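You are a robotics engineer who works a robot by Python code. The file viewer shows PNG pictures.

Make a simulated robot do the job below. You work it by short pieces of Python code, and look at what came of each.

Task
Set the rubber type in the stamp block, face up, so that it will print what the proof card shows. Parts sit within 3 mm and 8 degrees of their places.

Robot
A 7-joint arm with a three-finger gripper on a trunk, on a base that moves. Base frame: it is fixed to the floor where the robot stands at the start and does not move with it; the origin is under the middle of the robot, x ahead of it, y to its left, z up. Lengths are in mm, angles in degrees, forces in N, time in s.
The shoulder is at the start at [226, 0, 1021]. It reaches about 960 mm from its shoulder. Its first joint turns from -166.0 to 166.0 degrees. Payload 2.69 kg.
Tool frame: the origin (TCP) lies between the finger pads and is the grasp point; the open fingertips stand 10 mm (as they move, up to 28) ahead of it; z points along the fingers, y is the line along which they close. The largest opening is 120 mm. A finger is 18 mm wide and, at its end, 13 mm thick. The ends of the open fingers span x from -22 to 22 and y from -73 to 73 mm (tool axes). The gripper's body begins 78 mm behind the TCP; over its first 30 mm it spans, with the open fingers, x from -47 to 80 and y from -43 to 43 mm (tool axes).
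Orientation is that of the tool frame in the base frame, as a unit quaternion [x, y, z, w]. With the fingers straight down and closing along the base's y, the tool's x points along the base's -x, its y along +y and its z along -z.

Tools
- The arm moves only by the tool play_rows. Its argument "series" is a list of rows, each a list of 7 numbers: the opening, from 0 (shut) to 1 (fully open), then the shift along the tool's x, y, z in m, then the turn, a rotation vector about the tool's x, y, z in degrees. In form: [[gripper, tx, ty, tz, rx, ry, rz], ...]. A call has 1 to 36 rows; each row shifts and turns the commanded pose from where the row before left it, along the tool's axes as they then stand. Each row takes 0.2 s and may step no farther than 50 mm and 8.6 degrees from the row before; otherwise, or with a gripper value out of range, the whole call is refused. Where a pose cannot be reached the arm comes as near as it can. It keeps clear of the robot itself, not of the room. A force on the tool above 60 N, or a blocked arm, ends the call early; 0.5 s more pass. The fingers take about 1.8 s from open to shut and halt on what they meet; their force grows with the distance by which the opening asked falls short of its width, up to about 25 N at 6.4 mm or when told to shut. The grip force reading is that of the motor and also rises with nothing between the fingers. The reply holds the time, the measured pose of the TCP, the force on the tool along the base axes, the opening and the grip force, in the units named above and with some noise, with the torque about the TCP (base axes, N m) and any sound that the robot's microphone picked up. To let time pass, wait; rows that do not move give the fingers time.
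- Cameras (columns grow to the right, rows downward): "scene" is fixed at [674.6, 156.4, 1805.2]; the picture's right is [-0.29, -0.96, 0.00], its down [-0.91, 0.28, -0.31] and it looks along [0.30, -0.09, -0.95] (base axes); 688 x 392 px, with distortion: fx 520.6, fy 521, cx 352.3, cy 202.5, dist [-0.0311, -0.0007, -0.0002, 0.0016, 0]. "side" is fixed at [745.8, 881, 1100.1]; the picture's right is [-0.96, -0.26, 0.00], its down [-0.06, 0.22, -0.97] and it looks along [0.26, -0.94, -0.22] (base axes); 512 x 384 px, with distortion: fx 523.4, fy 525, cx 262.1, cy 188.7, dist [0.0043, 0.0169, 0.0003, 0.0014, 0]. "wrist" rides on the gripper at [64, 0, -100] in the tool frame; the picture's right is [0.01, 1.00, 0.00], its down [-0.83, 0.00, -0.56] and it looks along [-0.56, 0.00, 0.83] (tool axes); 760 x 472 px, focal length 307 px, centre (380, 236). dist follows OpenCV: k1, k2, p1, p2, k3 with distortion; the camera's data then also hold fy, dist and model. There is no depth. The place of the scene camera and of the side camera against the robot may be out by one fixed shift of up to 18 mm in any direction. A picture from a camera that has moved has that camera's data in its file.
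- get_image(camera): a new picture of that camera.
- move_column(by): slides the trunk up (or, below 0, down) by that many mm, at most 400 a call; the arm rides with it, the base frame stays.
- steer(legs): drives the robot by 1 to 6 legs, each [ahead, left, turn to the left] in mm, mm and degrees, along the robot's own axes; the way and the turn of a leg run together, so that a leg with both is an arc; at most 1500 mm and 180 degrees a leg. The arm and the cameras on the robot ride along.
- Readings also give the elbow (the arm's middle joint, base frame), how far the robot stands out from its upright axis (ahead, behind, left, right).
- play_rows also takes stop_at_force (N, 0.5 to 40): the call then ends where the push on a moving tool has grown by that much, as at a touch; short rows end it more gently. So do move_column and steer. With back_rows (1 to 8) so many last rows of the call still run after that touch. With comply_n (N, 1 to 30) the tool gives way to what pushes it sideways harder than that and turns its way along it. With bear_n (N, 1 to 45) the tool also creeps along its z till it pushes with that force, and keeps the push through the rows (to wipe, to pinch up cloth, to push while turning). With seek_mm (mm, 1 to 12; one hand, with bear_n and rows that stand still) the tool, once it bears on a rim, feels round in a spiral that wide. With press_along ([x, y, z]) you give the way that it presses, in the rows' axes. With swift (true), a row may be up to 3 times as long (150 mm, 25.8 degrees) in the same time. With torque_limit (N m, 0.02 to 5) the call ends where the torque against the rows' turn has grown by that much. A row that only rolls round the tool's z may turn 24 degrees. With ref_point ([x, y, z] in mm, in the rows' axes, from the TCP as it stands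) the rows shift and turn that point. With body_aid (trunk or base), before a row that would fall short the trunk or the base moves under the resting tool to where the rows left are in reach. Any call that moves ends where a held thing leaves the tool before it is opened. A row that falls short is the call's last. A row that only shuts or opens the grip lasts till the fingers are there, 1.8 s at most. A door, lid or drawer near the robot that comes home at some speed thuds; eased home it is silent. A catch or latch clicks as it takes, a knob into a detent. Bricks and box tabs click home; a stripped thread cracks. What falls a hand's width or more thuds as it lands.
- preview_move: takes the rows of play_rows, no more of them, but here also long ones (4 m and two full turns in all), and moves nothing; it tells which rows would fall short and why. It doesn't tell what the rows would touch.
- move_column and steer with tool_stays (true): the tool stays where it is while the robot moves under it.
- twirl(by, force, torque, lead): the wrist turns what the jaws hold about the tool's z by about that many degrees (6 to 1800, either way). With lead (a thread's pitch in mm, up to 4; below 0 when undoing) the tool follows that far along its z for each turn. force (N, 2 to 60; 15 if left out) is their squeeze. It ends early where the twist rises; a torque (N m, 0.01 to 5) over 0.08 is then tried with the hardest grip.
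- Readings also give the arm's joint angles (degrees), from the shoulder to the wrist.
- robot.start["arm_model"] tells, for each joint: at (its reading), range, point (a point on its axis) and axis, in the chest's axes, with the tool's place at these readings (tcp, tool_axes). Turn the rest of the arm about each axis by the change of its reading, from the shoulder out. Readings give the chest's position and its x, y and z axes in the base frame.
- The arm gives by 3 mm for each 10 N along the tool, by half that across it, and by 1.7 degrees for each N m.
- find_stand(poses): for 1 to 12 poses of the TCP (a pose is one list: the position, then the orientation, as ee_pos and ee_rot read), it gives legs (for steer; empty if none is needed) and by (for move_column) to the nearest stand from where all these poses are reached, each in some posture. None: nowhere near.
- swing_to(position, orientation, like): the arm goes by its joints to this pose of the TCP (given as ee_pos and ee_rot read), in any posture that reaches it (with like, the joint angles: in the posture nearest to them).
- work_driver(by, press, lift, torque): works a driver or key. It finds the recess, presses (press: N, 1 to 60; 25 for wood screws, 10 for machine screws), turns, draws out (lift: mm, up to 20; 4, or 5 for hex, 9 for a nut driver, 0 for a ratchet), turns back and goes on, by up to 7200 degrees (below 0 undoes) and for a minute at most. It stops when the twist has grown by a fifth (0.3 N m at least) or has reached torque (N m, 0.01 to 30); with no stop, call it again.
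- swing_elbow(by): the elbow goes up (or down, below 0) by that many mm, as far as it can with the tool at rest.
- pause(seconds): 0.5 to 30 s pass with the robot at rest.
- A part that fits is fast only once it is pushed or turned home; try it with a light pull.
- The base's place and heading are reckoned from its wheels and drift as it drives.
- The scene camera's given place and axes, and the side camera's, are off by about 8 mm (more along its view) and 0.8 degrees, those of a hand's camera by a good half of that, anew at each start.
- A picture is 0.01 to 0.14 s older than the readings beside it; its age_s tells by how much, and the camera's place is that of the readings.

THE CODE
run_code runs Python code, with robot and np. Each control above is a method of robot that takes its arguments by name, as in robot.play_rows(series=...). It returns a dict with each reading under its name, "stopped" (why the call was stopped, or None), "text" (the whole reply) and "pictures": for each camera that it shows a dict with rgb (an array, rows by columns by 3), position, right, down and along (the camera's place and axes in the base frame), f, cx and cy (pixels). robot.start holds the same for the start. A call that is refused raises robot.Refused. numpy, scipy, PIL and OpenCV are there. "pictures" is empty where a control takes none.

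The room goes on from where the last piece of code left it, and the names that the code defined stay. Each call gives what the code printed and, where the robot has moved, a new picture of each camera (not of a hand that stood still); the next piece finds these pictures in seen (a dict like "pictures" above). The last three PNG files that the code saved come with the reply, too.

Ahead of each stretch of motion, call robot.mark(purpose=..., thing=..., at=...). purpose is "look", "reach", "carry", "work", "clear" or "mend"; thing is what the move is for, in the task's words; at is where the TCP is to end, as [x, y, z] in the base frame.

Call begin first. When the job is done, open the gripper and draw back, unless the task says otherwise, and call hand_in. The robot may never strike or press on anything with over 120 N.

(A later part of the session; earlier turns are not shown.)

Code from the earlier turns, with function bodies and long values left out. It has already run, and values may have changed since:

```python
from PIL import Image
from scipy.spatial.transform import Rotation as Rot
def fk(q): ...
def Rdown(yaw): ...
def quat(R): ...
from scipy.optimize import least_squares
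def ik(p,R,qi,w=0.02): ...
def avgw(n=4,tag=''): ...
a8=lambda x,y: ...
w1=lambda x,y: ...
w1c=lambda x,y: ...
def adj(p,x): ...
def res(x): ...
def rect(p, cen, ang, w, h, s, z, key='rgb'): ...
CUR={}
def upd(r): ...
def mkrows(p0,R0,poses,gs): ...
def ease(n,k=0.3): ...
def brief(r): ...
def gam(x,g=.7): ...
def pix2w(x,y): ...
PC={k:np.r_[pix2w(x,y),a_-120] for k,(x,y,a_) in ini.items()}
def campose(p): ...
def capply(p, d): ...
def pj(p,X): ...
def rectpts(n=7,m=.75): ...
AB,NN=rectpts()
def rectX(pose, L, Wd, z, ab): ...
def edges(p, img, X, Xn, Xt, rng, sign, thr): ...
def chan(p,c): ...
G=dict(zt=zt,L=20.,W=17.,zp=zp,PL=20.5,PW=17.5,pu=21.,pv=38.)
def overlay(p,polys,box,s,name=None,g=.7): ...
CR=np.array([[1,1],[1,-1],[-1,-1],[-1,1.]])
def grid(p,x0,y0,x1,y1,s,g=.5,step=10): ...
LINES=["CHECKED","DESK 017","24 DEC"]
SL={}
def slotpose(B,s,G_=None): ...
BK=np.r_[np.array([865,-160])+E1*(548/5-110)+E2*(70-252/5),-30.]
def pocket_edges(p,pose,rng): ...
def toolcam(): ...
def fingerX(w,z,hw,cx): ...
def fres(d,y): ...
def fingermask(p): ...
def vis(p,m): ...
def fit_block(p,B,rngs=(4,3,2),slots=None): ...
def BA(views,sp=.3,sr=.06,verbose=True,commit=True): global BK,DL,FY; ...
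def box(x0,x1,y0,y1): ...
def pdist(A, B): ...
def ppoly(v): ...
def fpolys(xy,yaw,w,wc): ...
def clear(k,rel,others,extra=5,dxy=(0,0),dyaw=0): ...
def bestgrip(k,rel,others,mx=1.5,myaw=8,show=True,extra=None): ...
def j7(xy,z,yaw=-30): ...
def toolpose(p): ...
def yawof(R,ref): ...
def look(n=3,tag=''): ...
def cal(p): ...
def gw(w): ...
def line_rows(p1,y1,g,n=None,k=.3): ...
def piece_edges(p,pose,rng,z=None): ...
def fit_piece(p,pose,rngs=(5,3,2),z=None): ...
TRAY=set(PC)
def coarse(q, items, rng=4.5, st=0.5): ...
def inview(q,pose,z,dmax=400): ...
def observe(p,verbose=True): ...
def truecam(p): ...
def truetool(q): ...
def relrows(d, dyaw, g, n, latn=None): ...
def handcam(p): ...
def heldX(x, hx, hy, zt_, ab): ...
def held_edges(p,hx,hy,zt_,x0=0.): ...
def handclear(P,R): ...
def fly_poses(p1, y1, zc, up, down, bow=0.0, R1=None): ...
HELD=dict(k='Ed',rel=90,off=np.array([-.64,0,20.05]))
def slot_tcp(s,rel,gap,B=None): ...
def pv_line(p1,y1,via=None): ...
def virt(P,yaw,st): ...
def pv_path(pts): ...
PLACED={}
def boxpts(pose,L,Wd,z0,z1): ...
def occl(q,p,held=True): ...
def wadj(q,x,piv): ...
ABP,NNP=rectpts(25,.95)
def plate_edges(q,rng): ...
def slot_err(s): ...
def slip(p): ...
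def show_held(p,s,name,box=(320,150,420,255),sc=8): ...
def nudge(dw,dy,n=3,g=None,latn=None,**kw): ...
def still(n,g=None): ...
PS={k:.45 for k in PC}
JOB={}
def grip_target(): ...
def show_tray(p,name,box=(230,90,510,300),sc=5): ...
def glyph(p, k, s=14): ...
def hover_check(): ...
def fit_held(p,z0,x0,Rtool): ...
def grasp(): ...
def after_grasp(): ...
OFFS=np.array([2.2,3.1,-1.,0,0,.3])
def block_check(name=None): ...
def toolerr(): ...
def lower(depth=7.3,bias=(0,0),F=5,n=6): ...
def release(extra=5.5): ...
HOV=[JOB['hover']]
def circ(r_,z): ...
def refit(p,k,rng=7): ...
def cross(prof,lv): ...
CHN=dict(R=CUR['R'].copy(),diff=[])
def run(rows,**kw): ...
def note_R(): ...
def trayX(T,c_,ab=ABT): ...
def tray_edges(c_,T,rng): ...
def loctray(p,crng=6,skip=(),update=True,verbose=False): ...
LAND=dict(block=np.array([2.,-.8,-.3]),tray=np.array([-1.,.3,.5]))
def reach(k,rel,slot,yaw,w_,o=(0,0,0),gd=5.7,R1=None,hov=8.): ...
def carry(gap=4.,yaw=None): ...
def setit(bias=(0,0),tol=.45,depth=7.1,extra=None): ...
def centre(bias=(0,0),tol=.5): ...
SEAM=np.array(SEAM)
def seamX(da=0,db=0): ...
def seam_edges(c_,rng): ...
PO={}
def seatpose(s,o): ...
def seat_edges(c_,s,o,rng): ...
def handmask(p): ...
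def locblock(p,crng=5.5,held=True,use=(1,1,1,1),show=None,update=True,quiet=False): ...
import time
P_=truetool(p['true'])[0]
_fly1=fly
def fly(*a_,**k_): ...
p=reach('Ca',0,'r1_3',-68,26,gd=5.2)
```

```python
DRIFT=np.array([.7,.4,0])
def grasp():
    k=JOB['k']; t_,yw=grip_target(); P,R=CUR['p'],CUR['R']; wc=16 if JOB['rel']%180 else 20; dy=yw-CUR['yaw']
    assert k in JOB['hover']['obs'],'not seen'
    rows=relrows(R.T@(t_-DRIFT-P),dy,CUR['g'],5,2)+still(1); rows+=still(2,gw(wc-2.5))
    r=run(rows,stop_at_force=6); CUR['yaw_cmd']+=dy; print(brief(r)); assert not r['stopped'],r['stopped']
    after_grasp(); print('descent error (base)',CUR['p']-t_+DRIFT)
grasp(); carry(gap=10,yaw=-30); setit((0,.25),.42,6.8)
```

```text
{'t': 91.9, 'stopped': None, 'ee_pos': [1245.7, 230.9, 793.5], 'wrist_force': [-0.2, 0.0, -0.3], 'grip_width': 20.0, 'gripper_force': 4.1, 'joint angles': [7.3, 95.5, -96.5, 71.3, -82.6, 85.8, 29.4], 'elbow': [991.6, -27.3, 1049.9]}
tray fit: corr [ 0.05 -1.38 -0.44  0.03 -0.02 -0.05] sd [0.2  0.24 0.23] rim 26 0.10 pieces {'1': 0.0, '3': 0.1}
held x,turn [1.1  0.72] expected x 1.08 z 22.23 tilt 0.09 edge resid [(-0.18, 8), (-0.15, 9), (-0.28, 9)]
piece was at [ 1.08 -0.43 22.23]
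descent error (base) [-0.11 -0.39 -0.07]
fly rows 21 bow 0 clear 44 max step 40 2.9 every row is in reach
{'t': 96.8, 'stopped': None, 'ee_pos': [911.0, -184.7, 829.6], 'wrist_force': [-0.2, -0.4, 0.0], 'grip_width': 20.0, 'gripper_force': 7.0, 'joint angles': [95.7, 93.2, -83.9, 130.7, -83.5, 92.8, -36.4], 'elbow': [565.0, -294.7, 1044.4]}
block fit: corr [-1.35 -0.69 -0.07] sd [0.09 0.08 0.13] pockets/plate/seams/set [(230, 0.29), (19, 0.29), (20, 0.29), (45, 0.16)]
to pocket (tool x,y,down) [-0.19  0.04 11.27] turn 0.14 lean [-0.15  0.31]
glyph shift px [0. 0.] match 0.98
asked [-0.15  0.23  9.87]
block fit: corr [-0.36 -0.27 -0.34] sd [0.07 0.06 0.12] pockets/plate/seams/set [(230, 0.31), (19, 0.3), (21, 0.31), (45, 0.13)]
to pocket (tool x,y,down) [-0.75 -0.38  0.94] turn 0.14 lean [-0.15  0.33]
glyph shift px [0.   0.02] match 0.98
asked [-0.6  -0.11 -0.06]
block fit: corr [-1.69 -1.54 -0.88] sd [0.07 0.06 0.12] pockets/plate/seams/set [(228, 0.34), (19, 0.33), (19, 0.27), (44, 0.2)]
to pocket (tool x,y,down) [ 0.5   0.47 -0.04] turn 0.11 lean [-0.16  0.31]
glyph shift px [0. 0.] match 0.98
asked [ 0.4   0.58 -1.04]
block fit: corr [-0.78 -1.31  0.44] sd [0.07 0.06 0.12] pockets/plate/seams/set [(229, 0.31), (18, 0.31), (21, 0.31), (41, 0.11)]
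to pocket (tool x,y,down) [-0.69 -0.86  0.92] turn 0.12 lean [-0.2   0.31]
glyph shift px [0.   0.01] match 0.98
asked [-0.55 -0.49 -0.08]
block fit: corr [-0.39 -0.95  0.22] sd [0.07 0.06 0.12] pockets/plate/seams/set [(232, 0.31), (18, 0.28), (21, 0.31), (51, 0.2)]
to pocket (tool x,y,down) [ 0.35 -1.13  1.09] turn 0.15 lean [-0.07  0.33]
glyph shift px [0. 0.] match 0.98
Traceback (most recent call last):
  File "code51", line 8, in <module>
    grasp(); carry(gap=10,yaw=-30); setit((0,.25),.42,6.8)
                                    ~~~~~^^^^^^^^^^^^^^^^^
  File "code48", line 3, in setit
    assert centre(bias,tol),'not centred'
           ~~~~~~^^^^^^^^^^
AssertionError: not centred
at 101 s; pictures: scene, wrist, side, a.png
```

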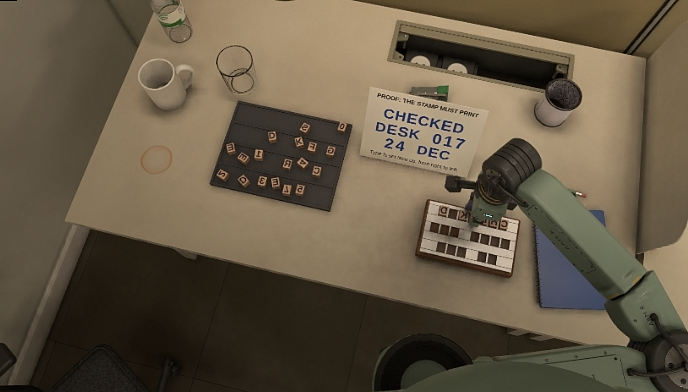

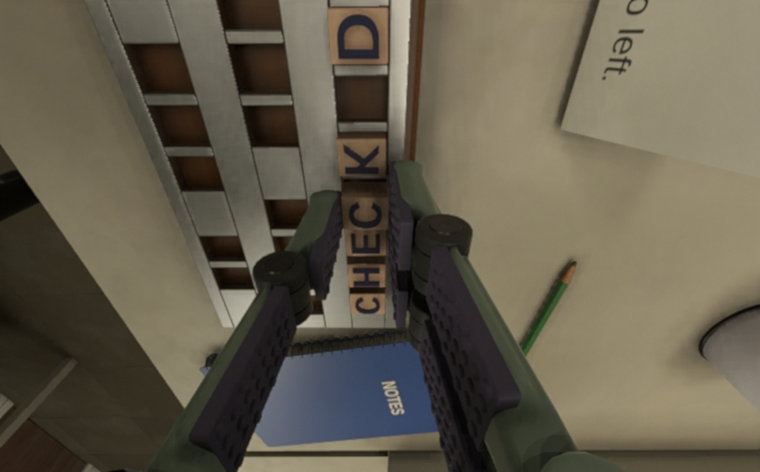

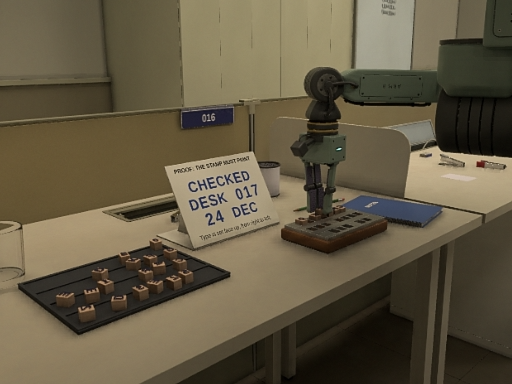

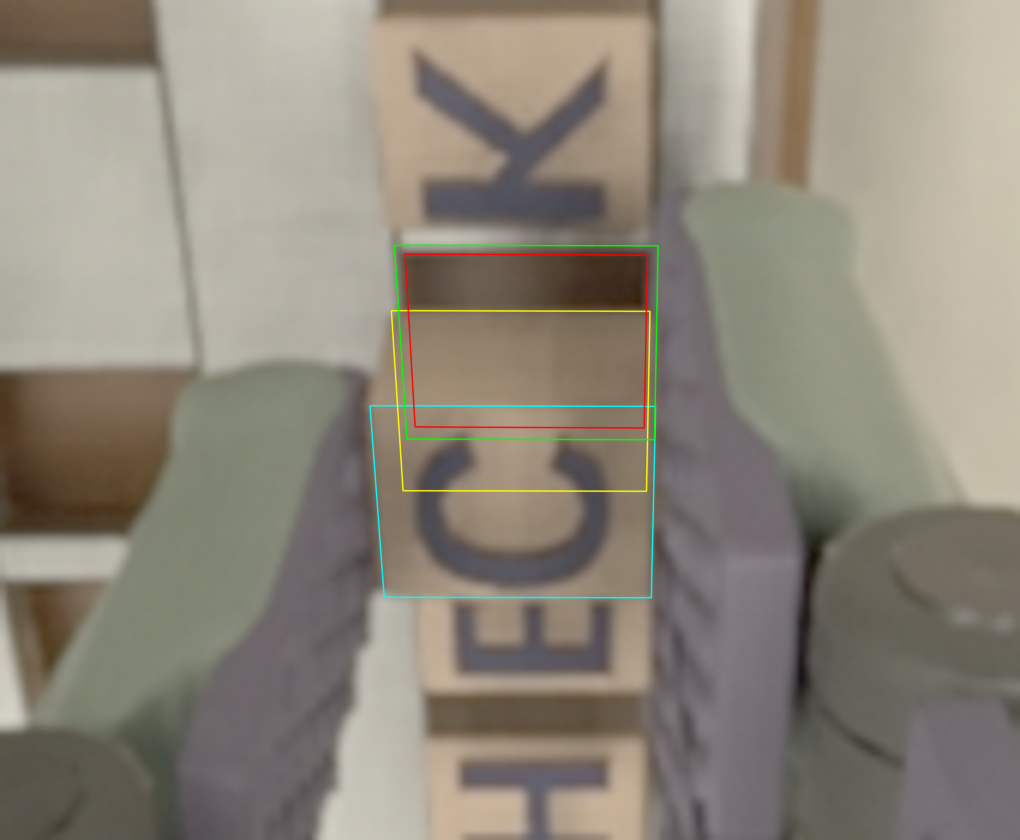

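```python
def lower_by(lat,depth,F=5,n=6):
    e=toolerr(); mv=np.r_[lat,e[2]+depth]
    r=run(relrows(CUR['R'].T@Rdown(CUR['yaw'])@mv,0,CUR['g'],n,1)+still(1),stop_at_force=F); print(brief(r))
    block_check('b.png'); return -toolerr()[2]
dep=lower_by([.31,-.08],6.8); print(dep)
```

```text
{'t': 102.2, 'stopped': None, 'ee_pos': [910.2, -186.0, 811.1], 'wrist_force': [-0.6, 0.2, 0.5], 'grip_width': 20.0, 'gripper_force': 7.3, 'joint angles': [95.8, 92.1, -86.6, 130.9, -86.1, 91.5, -36.5], 'elbow': [568.2, -296.5, 1034.9]}
block fit: corr [-1.33 -0.86  0.7 ] sd [0.06 0.05 0.11] pockets/plate/seams/set [(231, 0.31), (17, 0.21), (20, 0.32), (48, 0.17)]
to pocket (tool x,y,down) [ 0.48 -0.52 -7.11] turn 0.16 lean [-0.04  0.31]
glyph shift px [ 0.   -0.08] match 0.98
7.109445544362416
at 102 s; pictures: scene, wrist, side, b.png
```

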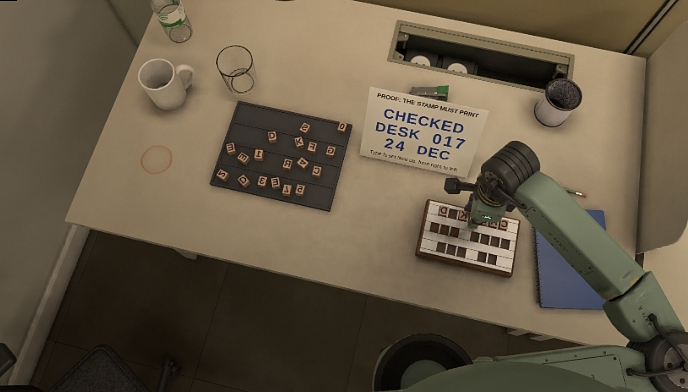

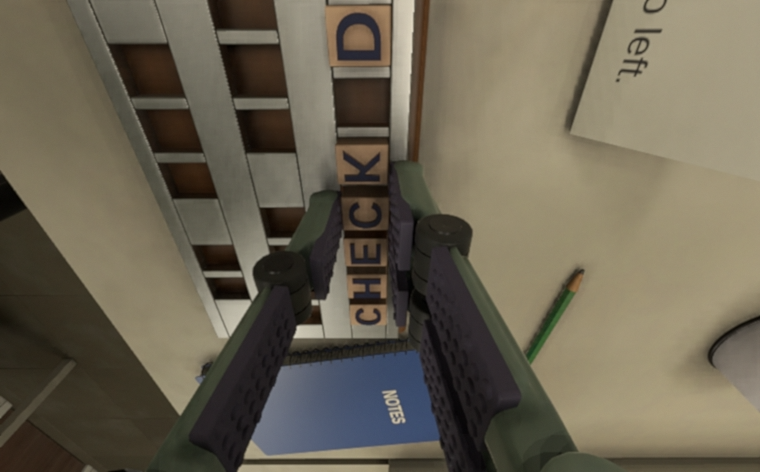

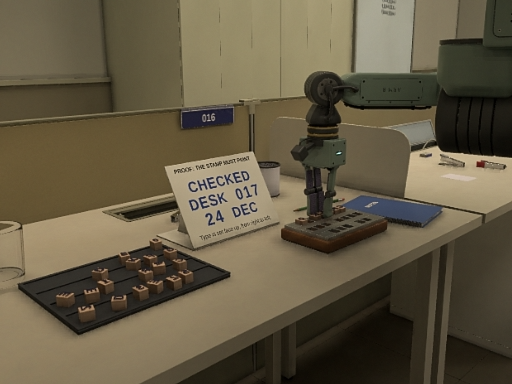

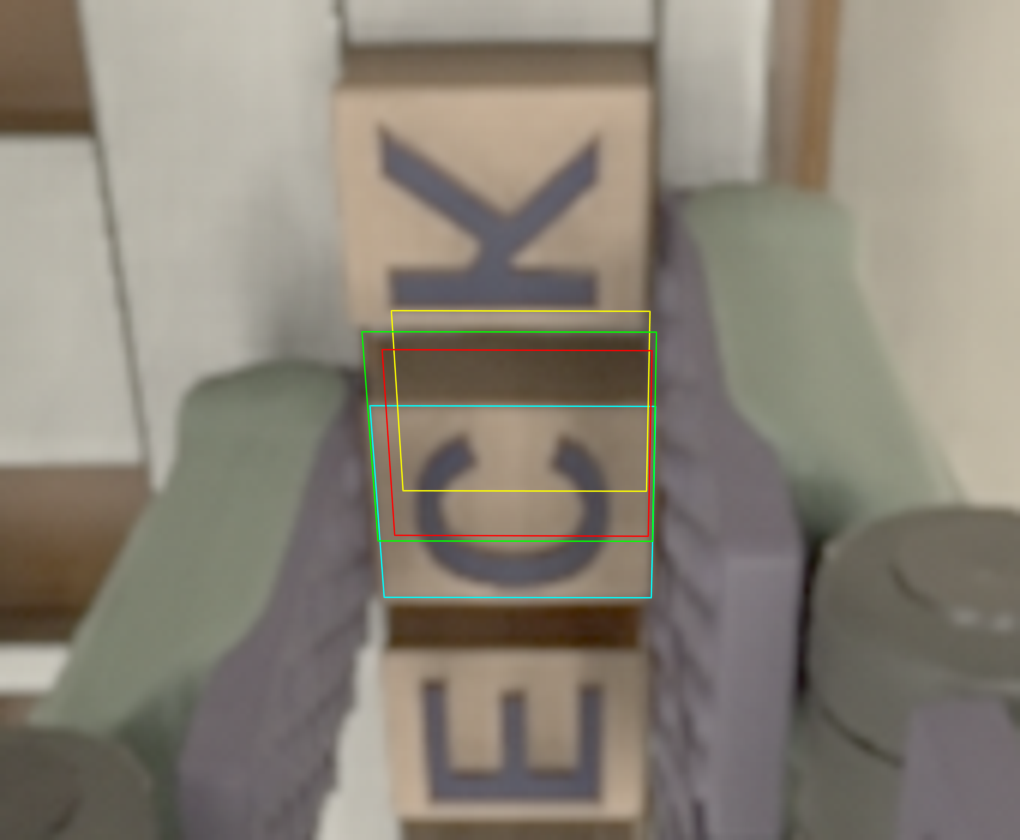

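```python
release(4.5)
o,c_min=bestgrip('Ea',0,TRAY,mx=1.2,myaw=7,extra=6.6)
p=reach('Ea',0,'r1_5',-2,26,o=o[:3],gd=5.2); HOV.append(p)
```

```text
released 24.6 [-0.4, -0.2, -0.2] None
block fit: corr [-1.31 -0.87  0.75] sd [0.06 0.05 0.11] pockets/plate/seams/set [(228, 0.32), (19, 0.2), (21, 0.35), (72, 0.2)]
to pocket (tool x,y,down) [ 0.45 -0.57 -7.06] turn 0.15 lean [-0.02  0.31]
glyph shift px [-0.05 -0.32] match 0.97
Ea 0 [ 1.2   0.   -3.03  3.  ] {'Eb': 3.0, 'own': 2.9}
fly rows 21 bow 0 clear 69 max step 41 1.9 every row is in reach
{'t': 107.7, 'stopped': None, 'ee_pos': [1216.7, 266.7, 807.0], 'wrist_force': [-0.1, -0.8, 0.1], 'grip_width': 26.4, 'gripper_force': 0.1, 'joint angles': [6.1, 94.6, -92.4, 76.4, -85.0, 88.5, -27.8], 'elbow': [994.0, -17.0, 1047.5]}
tray fit: corr [0.57 0.03 0.19 0.12 0.04 0.07] sd [0.19 0.19 0.21] rim 20 0.10 pieces {'Dc': 0.1, 'Ea': 0.1, 'Kb': 0.0, '3': 0.1, 'Db': 0.1}
to grasp (tool axes) [-2.5  -0.32 14.23] turn -0.05 seen True lean [0.12 0.28]
clearances {'Eb': 3.0, 'Ea': 2.8}
at 108 s; pictures: scene, wrist, side, c.png, a.png
```

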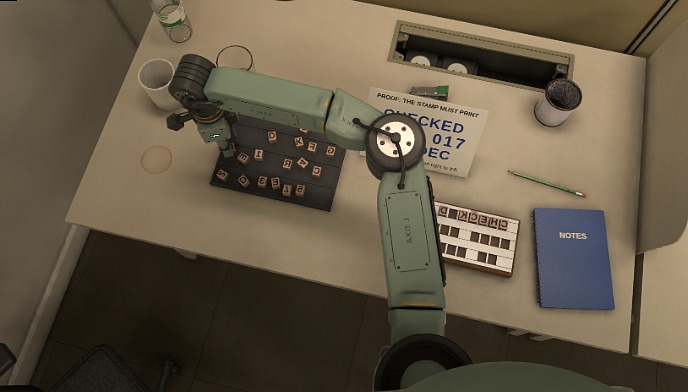

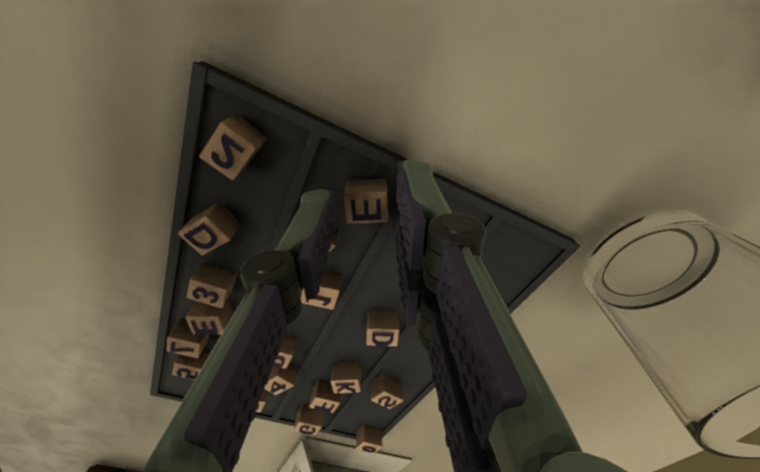

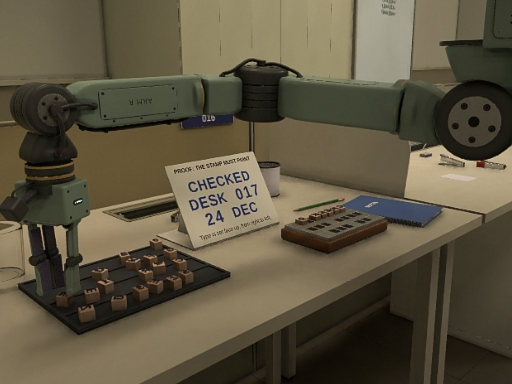

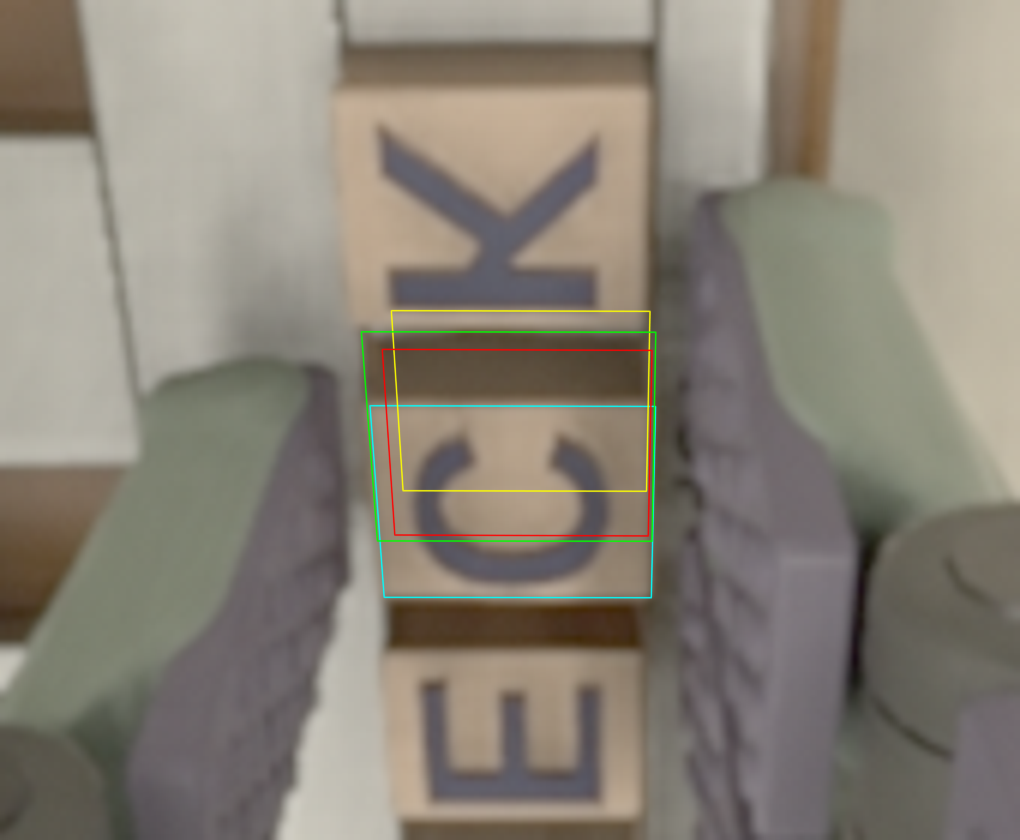

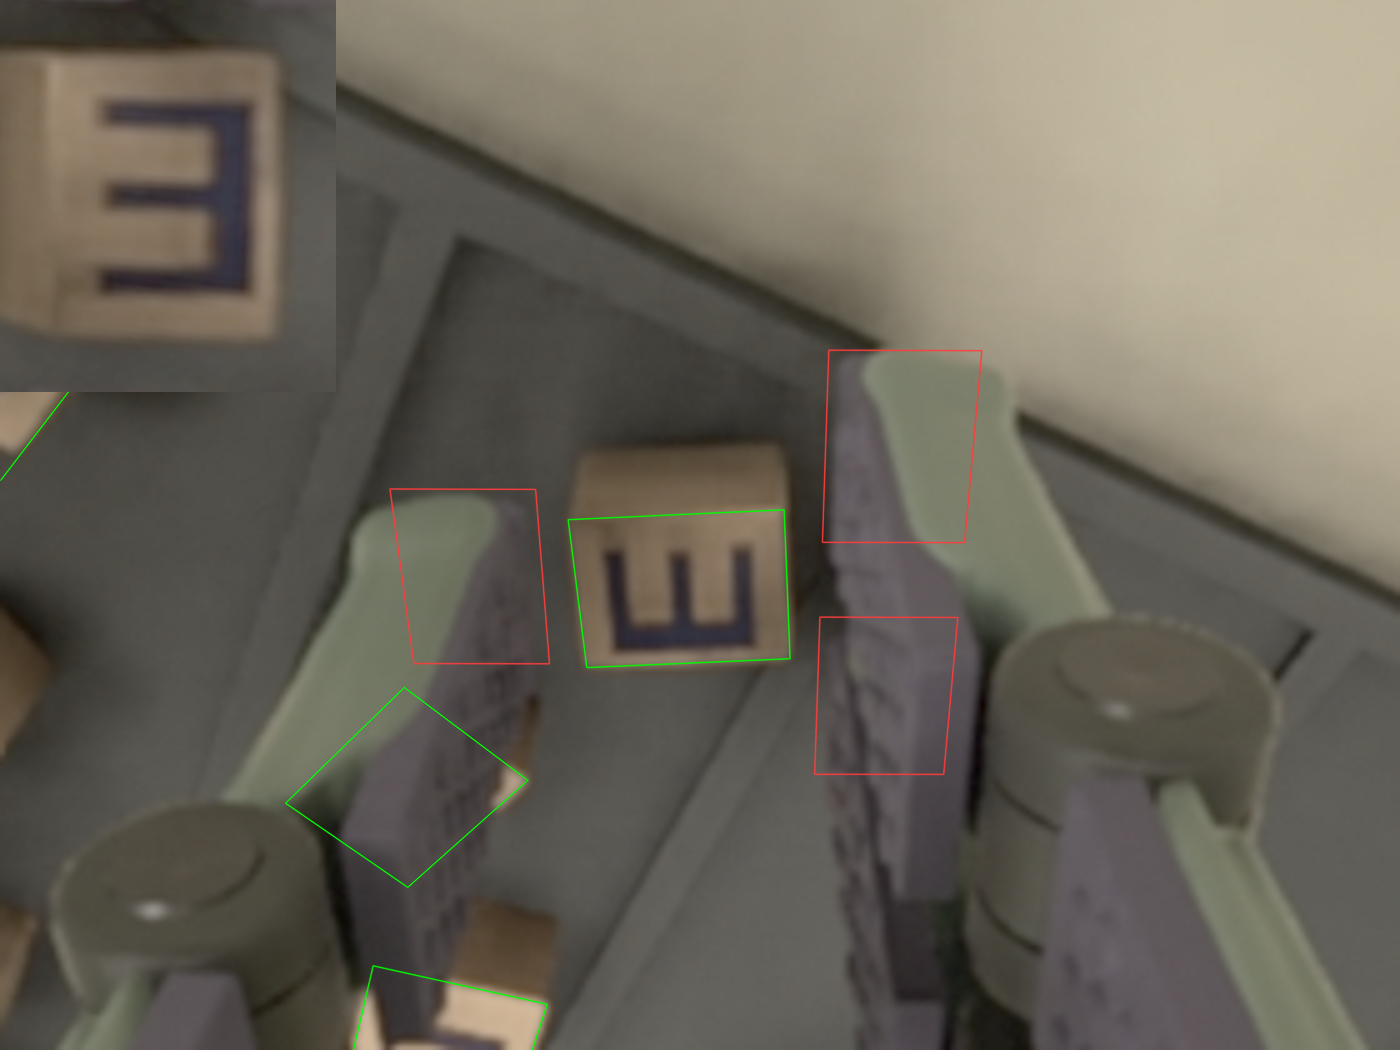

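```python
PC['2']=refit(p,'2',6); PS['2']=.5; Image.fromarray(np.hstack([glyph(p,k,14) for k in('2','Dc','Db')])).save('g.png')
DRIFT=np.array([.25,.05,0])
def setit(bias=(0,0),depth=6.8,extra=None,gap=2.0):
    assert np.abs(JOB['slip']).max()<.8,'slipped'
    bias=np.array(bias,float); e0=toolerr(); dy=JOB['dy'] if abs(JOB['dy'])>.3 else 0.
    mv=np.r_[e0[:2]+bias,max(0,e0[2]-gap)]
    r=run(relrows(CUR['R'].T@Rdown(CUR['yaw'])@mv,dy,CUR['g'],2 if mv[2]<5 else 3,2)+still(2)); CUR['yaw_cmd']+=dy; assert not r['stopped']
    block_check(); e1=toolerr(); lat=.62*(e1[:2]+bias); print('asked',mv,'then',lat)
    assert np.abs(e1[:2]+bias).max()<1.8 and e1[2]>0 and abs(JOB['dy'])<1.,'far off'
    dep=lower_by(lat,depth); assert dep>3.5,'shallow %.1f'%dep
    release(extra or (5.5 if HELD['rel']%180 else 4.5))
grasp(); carry(gap=10,yaw=-30); setit((0,.15))
Image.open('g.png').save('g2.png')
```

```text
2 moved in map by [1.98 2.71 1.22] [7 7 7 7] 0.15986661439538738
{'t': 109.7, 'stopped': None, 'ee_pos': [1216.1, 264.1, 793.3], 'wrist_force': [0.7, 0.6, -0.3], 'grip_width': 19.9, 'gripper_force': 5.7, 'joint angles': [6.5, 93.6, -93.3, 76.9, -85.8, 87.5, -27.8], 'elbow': [991.5, -23.3, 1040.0]}
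tray fit: corr [ 0.13 -0.49  0.48  0.05  0.01  0.01] sd [0.25 0.21 0.22] rim 22 0.13 pieces {'Dc': 0.0, 'Kb': 0.0, '3': 0.0, '2': 0.1}
held x,turn [-0.51 -0.94] expected x -0.48 z 22.27 tilt -0.26 edge resid [(-0.2, 6), (-0.15, 9), (-0.1, 9)]
piece was at [-0.48 -0.26 22.27]
descent error (base) [ 0.41 -0.78 -0.03]
fly rows 20 bow 0 clear 72 max step 40 2.1 every row is in reach
{'t': 114.4, 'stopped': None, 'ee_pos': [932.2, -149.9, 829.6], 'wrist_force': [-0.5, 0.1, 0.1], 'grip_width': 19.9, 'gripper_force': 5.7, 'joint angles': [89.7, 93.6, -83.8, 131.8, -83.1, 92.2, -29.7], 'elbow': [605.6, -300.0, 1046.9]}
block fit: corr [-2.28 -1.21  0.28] sd [0.08 0.07 0.15] pockets/plate/seams/set [(168, 0.23), (47, 0.34), (31, 0.27), (62, 0.14)]
to pocket (tool x,y,down) [ 0.85 -1.01 10.13] turn -0.30 lean [0.03 0.38]
glyph shift px [ 0.01 -0.05] match 0.96
block fit: corr [-1.56 -0.79 -0.32] sd [0.07 0.06 0.15] pockets/plate/seams/set [(166, 0.22), (43, 0.52), (30, 0.28), (48, 0.14)]
to pocket (tool x,y,down) [ 0.13 -0.3   2.09] turn 0.18 lean [-0.02  0.33]
glyph shift px [0.01 0.09] match 0.96
asked [ 0.85 -0.86  8.13] then [ 0.08 -0.1 ]
{'t': 117.2, 'stopped': None, 'ee_pos': [932.0, -147.9, 812.5], 'wrist_force': [0.0, 0.3, 0.8], 'grip_width': 19.9, 'gripper_force': 5.6, 'joint angles': [89.7, 92.7, -86.2, 132.2, -85.4, 91.0, -29.0], 'elbow': [606.7, -299.2, 1039.1]}
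block fit: corr [-2.03 -0.32 -0.73] sd [0.06 0.05 0.13] pockets/plate/seams/set [(167, 0.25), (46, 0.33), (29, 0.29), (60, 0.18)]
to pocket (tool x,y,down) [ 0.11 -0.24 -6.46] turn 0.20 lean [-0.02  0.34]
glyph shift px [-0.01 -0.22] match 0.95
released 24.9 [0.7, -0.5, -0.1] None
block fit: corr [-1.94 -0.37 -0.77] sd [0.06 0.05 0.13] pockets/plate/seams/set [(173, 0.25), (51, 0.38), (31, 0.34), (80, 0.17)]
to pocket (tool x,y,down) [ 0.07 -0.2  -6.52] turn 0.19 lean [-0.05  0.33]
glyph shift px [ 0.24 -1.75] match 0.95
at 118 s; pictures: scene, wrist, side, b.png, c.png, g2.png
```

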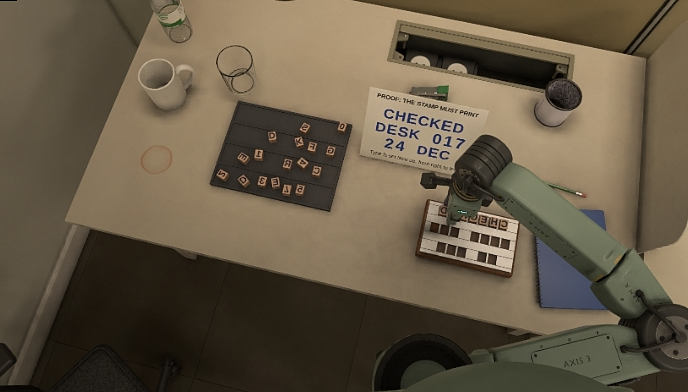

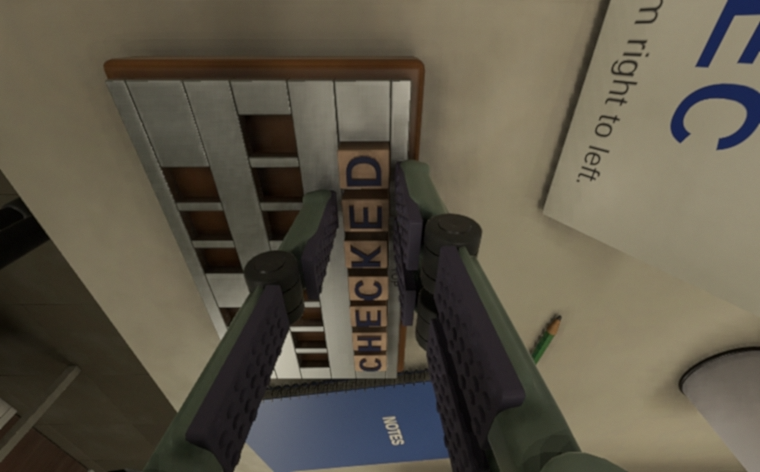

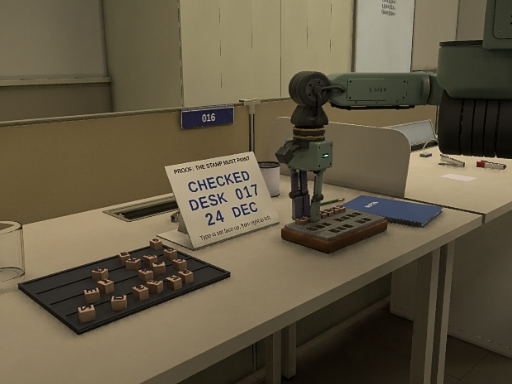

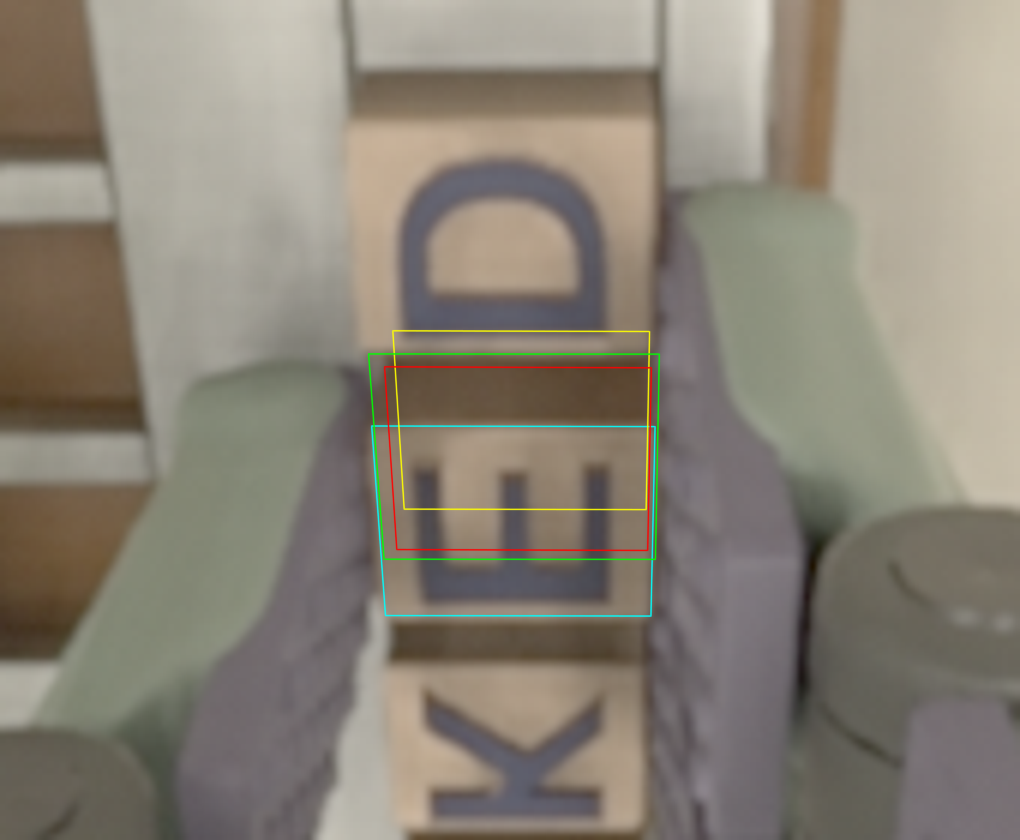

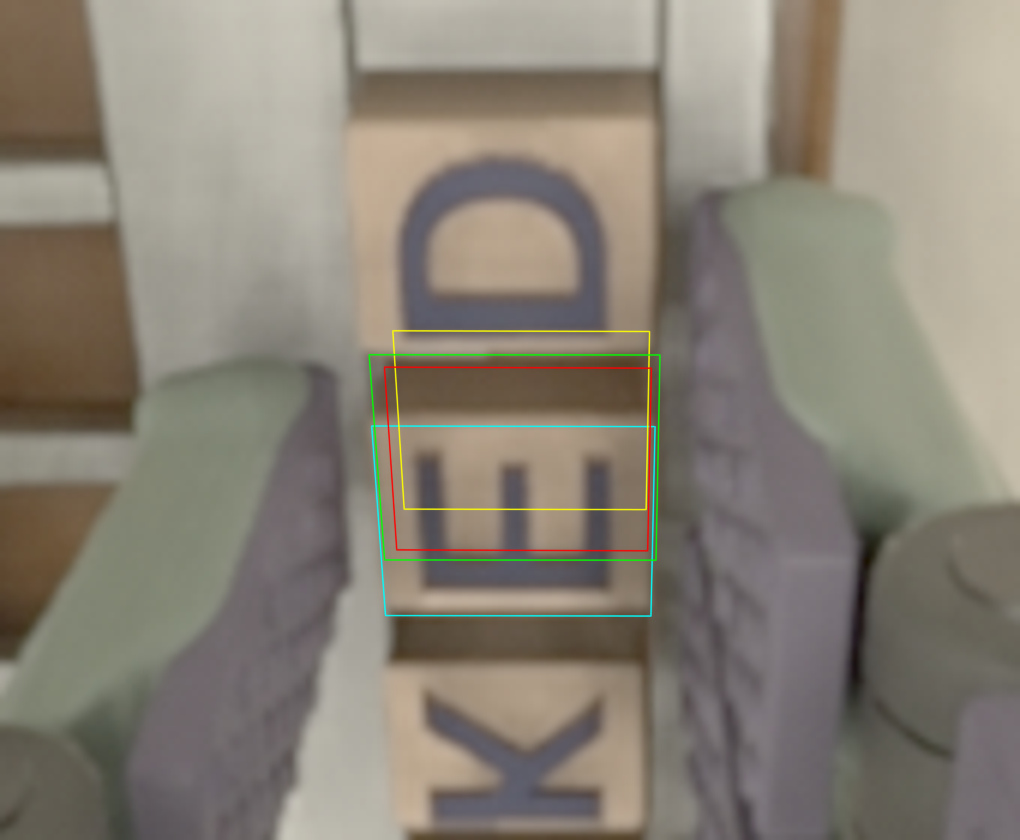

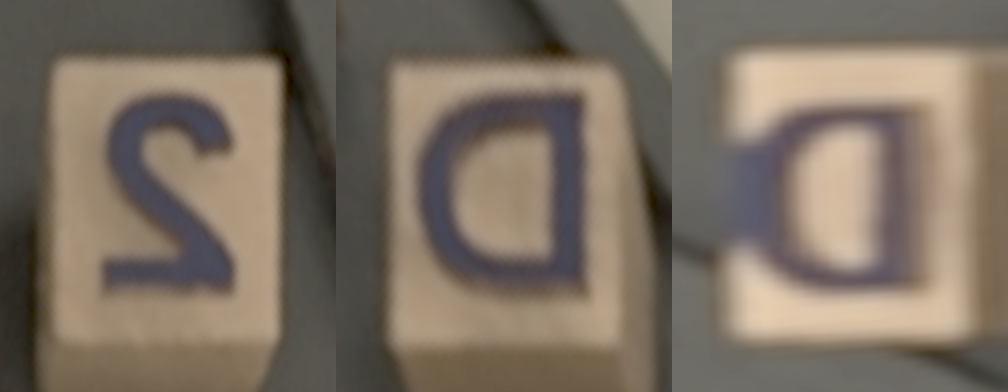

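```python
p=reach('Db',90,'r2_0',-97,22); HOV.append(p)
```

```text
fly rows 18 bow 0 clear 45 max step 39 6.0 every row is in reach
{'t': 122.1, 'stopped': None, 'ee_pos': [1218.3, 168.9, 805.3], 'wrist_force': [-0.6, -0.6, -0.6], 'grip_width': 22.5, 'gripper_force': 0.0, 'joint angles': [18.3, 97.0, -95.3, 83.2, -82.5, 85.7, 58.6], 'elbow': [970.6, -91.6, 1065.6]}
tray fit: corr [-1.39 -1.37  0.16 -0.03 -0.15  0.12] sd [0.12 0.15 0.1 ] rim 41 0.19 pieces {'7': 0.2, 'Ec': 0.1, '0': 0.1, 'G': 0.1, '2': 0.3, 'Db': 0.0, 'S': 0.1}
to grasp (tool axes) [-0.08 -0.06 12.77] turn -0.38 seen True lean [ 0.24 -0.19]
clearances {'Db': 3.2}
at 122 s; pictures: scene, wrist, side, a.png
```

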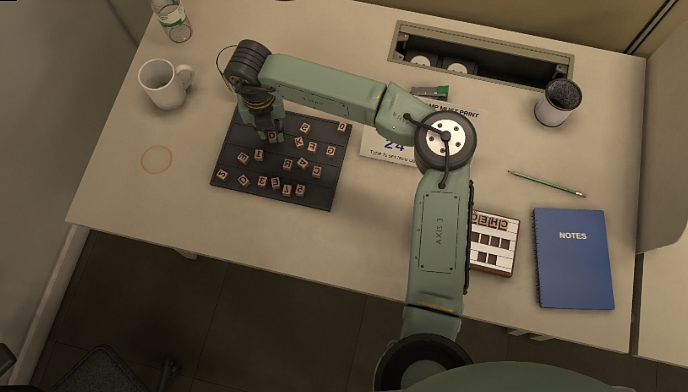

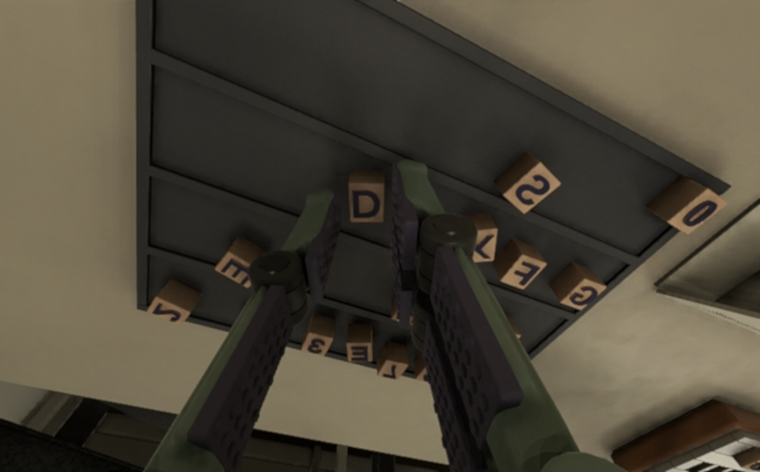

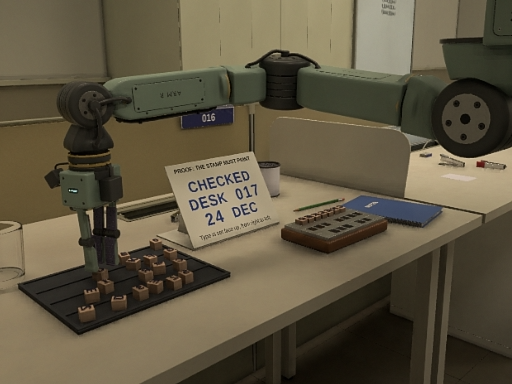

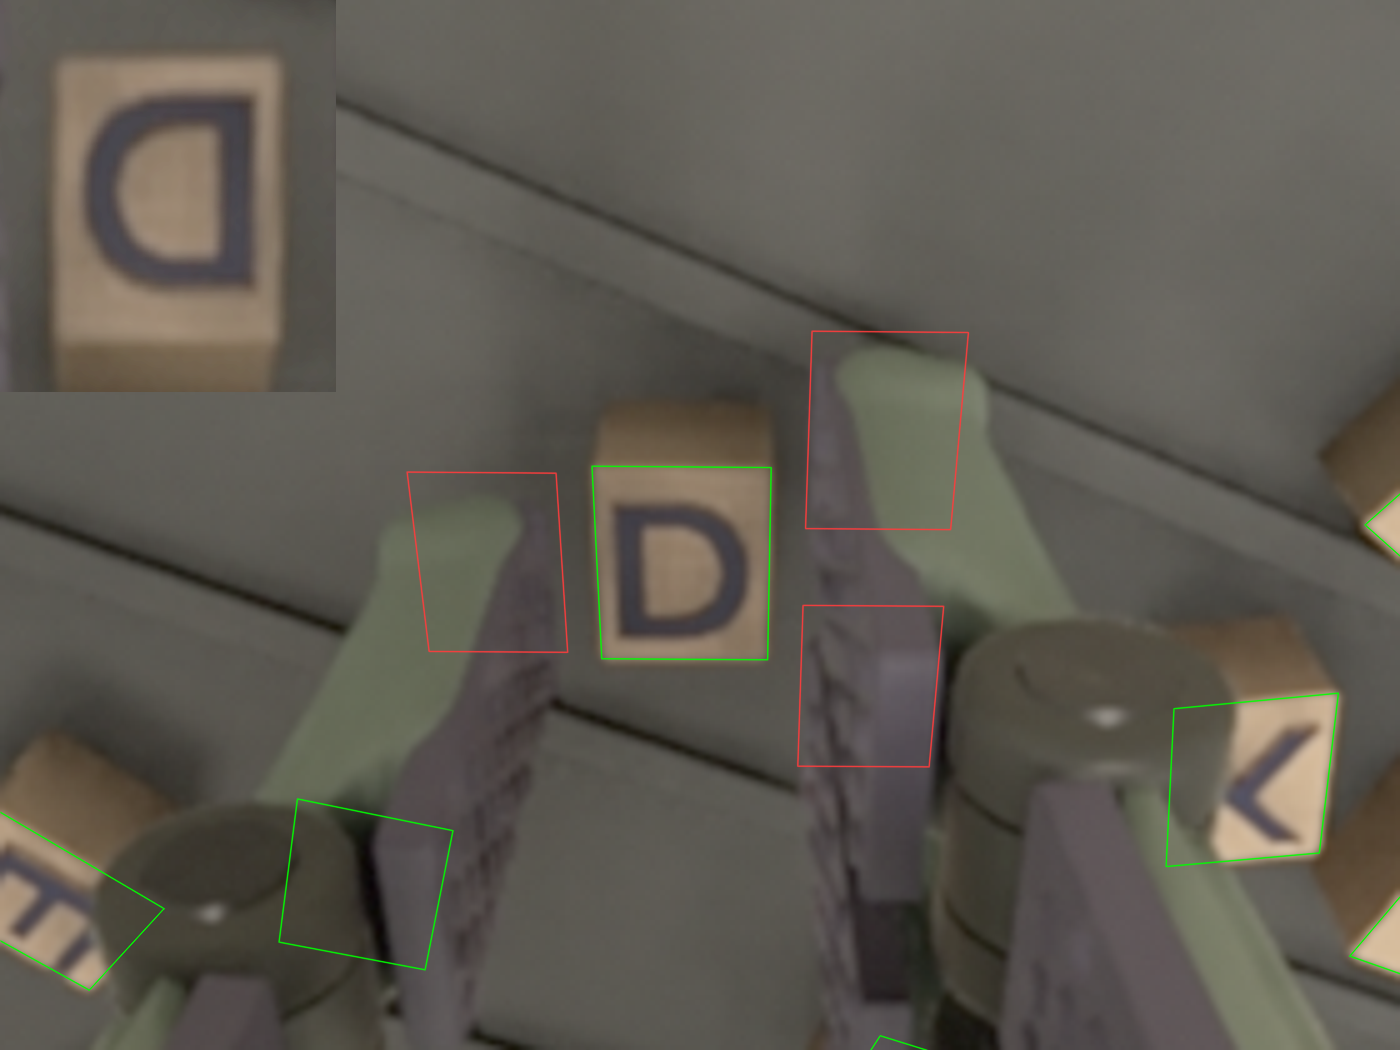

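```python
grasp(); carry(gap=7,yaw=60); setit((.15,0))
p=reach('S',90,'r2_2',45,22); HOV.append(p)
```

```text
{'t': 124.1, 'stopped': None, 'ee_pos': [1216.4, 169.4, 792.0], 'wrist_force': [1.1, 0.3, -0.1], 'grip_width': 15.7, 'gripper_force': 7.3, 'joint angles': [18.3, 96.1, -96.2, 83.5, -83.3, 84.7, 59.4], 'elbow': [968.7, -93.8, 1056.3]}
tray fit: corr [-1.16 -0.23  0.12  0.04 -0.14  0.05] sd [0.1  0.14 0.09] rim 41 0.20 pieces {'Eb': 0.1, 'Ec': 0.1, 'G': 0.1, '2': 0.0, 'S': 0.0}
held x,turn [ 0.92 -0.03] expected x 0.93 z 21.53 tilt -0.26 edge resid [(0.01, 9), (0.02, 9), (0.12, 8)]
piece was at [ 0.93  0.24 21.53]
descent error (base) [-0.73  0.47 -0.28]
fly rows 25 bow 0 clear 51 max step 29 8.4 every row is in reach
{'t': 129.8, 'stopped': None, 'ee_pos': [842.6, -229.3, 825.9], 'wrist_force': [0.1, 0.0, 0.4], 'grip_width': 15.7, 'gripper_force': 7.2, 'joint angles': [109.5, 90.7, -83.6, 133.0, -85.3, 94.3, -137.9], 'elbow': [483.8, -267.0, 1032.7]}
block fit: corr [ 0.53 -0.17 -0.26] sd [0.07 0.07 0.13] pockets/plate/seams/set [(280, 0.33), (35, 0.55), (40, 0.35), (71, 0.17)]
to pocket (tool x,y,down) [ 2.22 -0.97  8.37] turn 0.23 lean [-0.15 -0.31]
glyph shift px [0.17 0.3 ] match 0.95
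block fit: corr [-0.13  0.5  -0.2 ] sd [0.06 0.06 0.13] pockets/plate/seams/set [(267, 0.32), (33, 0.54), (41, 0.35), (70, 0.12)]
to pocket (tool x,y,down) [-0.32  1.19  1.86] turn 0.23 lean [-0.16 -0.31]
glyph shift px [0.09 0.26] match 0.96
asked [ 2.37 -0.97  6.37] then [-0.1   0.74]
{'t': 132.5, 'stopped': None, 'ee_pos': [841.8, -228.1, 809.7], 'wrist_force': [-1.4, 0.6, -0.2], 'grip_width': 15.7, 'gripper_force': 7.8, 'joint angles': [110.0, 89.7, -85.9, 133.6, -87.6, 93.3, -138.0], 'elbow': [481.0, -264.6, 1024.9]}
block fit: corr [-0.66 -0.17  0.35] sd [0.06 0.05 0.12] pockets/plate/seams/set [(265, 0.36), (20, 0.3), (38, 0.39), (62, 0.15)]
to pocket (tool x,y,down) [-0.2  -0.39 -7.37] turn 0.24 lean [-0.13 -0.32]
glyph shift px [0.22 0.3 ] match 0.96
released 21.4 [-0.5, -0.1, -0.1] None
block fit: corr [-0.64 -0.14  0.43] sd [0.06 0.05 0.12] pockets/plate/seams/set [(258, 0.37), (25, 0.52), (34, 0.39), (54, 0.13)]
to pocket (tool x,y,down) [-0.22 -0.43 -7.39] turn 0.25 lean [-0.15 -0.32]
glyph shift px [-0.32  0.06] match 0.98
fly rows 20 bow 0 clear 23 max step 40 1.2 every row is in reach
{'t': 137.8, 'stopped': None, 'ee_pos': [1217.8, 93.9, 806.6], 'wrist_force': [0.4, -0.1, 0.1], 'grip_width': 21.4, 'gripper_force': 0.0, 'joint angles': [27.3, 95.0, -92.8, 86.0, -84.9, 87.7, -88.6], 'elbow': [945.1, -142.6, 1054.2]}
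tray fit: corr [ 0.52 -1.26  0.03  0.04  0.03 -0.02] sd [0.14 0.15 0.12] rim 31 0.15 pieces {'Kb': 0.1, 'G': 0.1, 'F': 0.1, 'S': 0.1}
to grasp (tool axes) [ 1.34 -0.11 13.7 ] turn -0.17 seen True lean [-0.07 -0.03]
clearances {'S': 2.7}
at 138 s; pictures: scene, wrist, side, b.png, c.png, a.png
```

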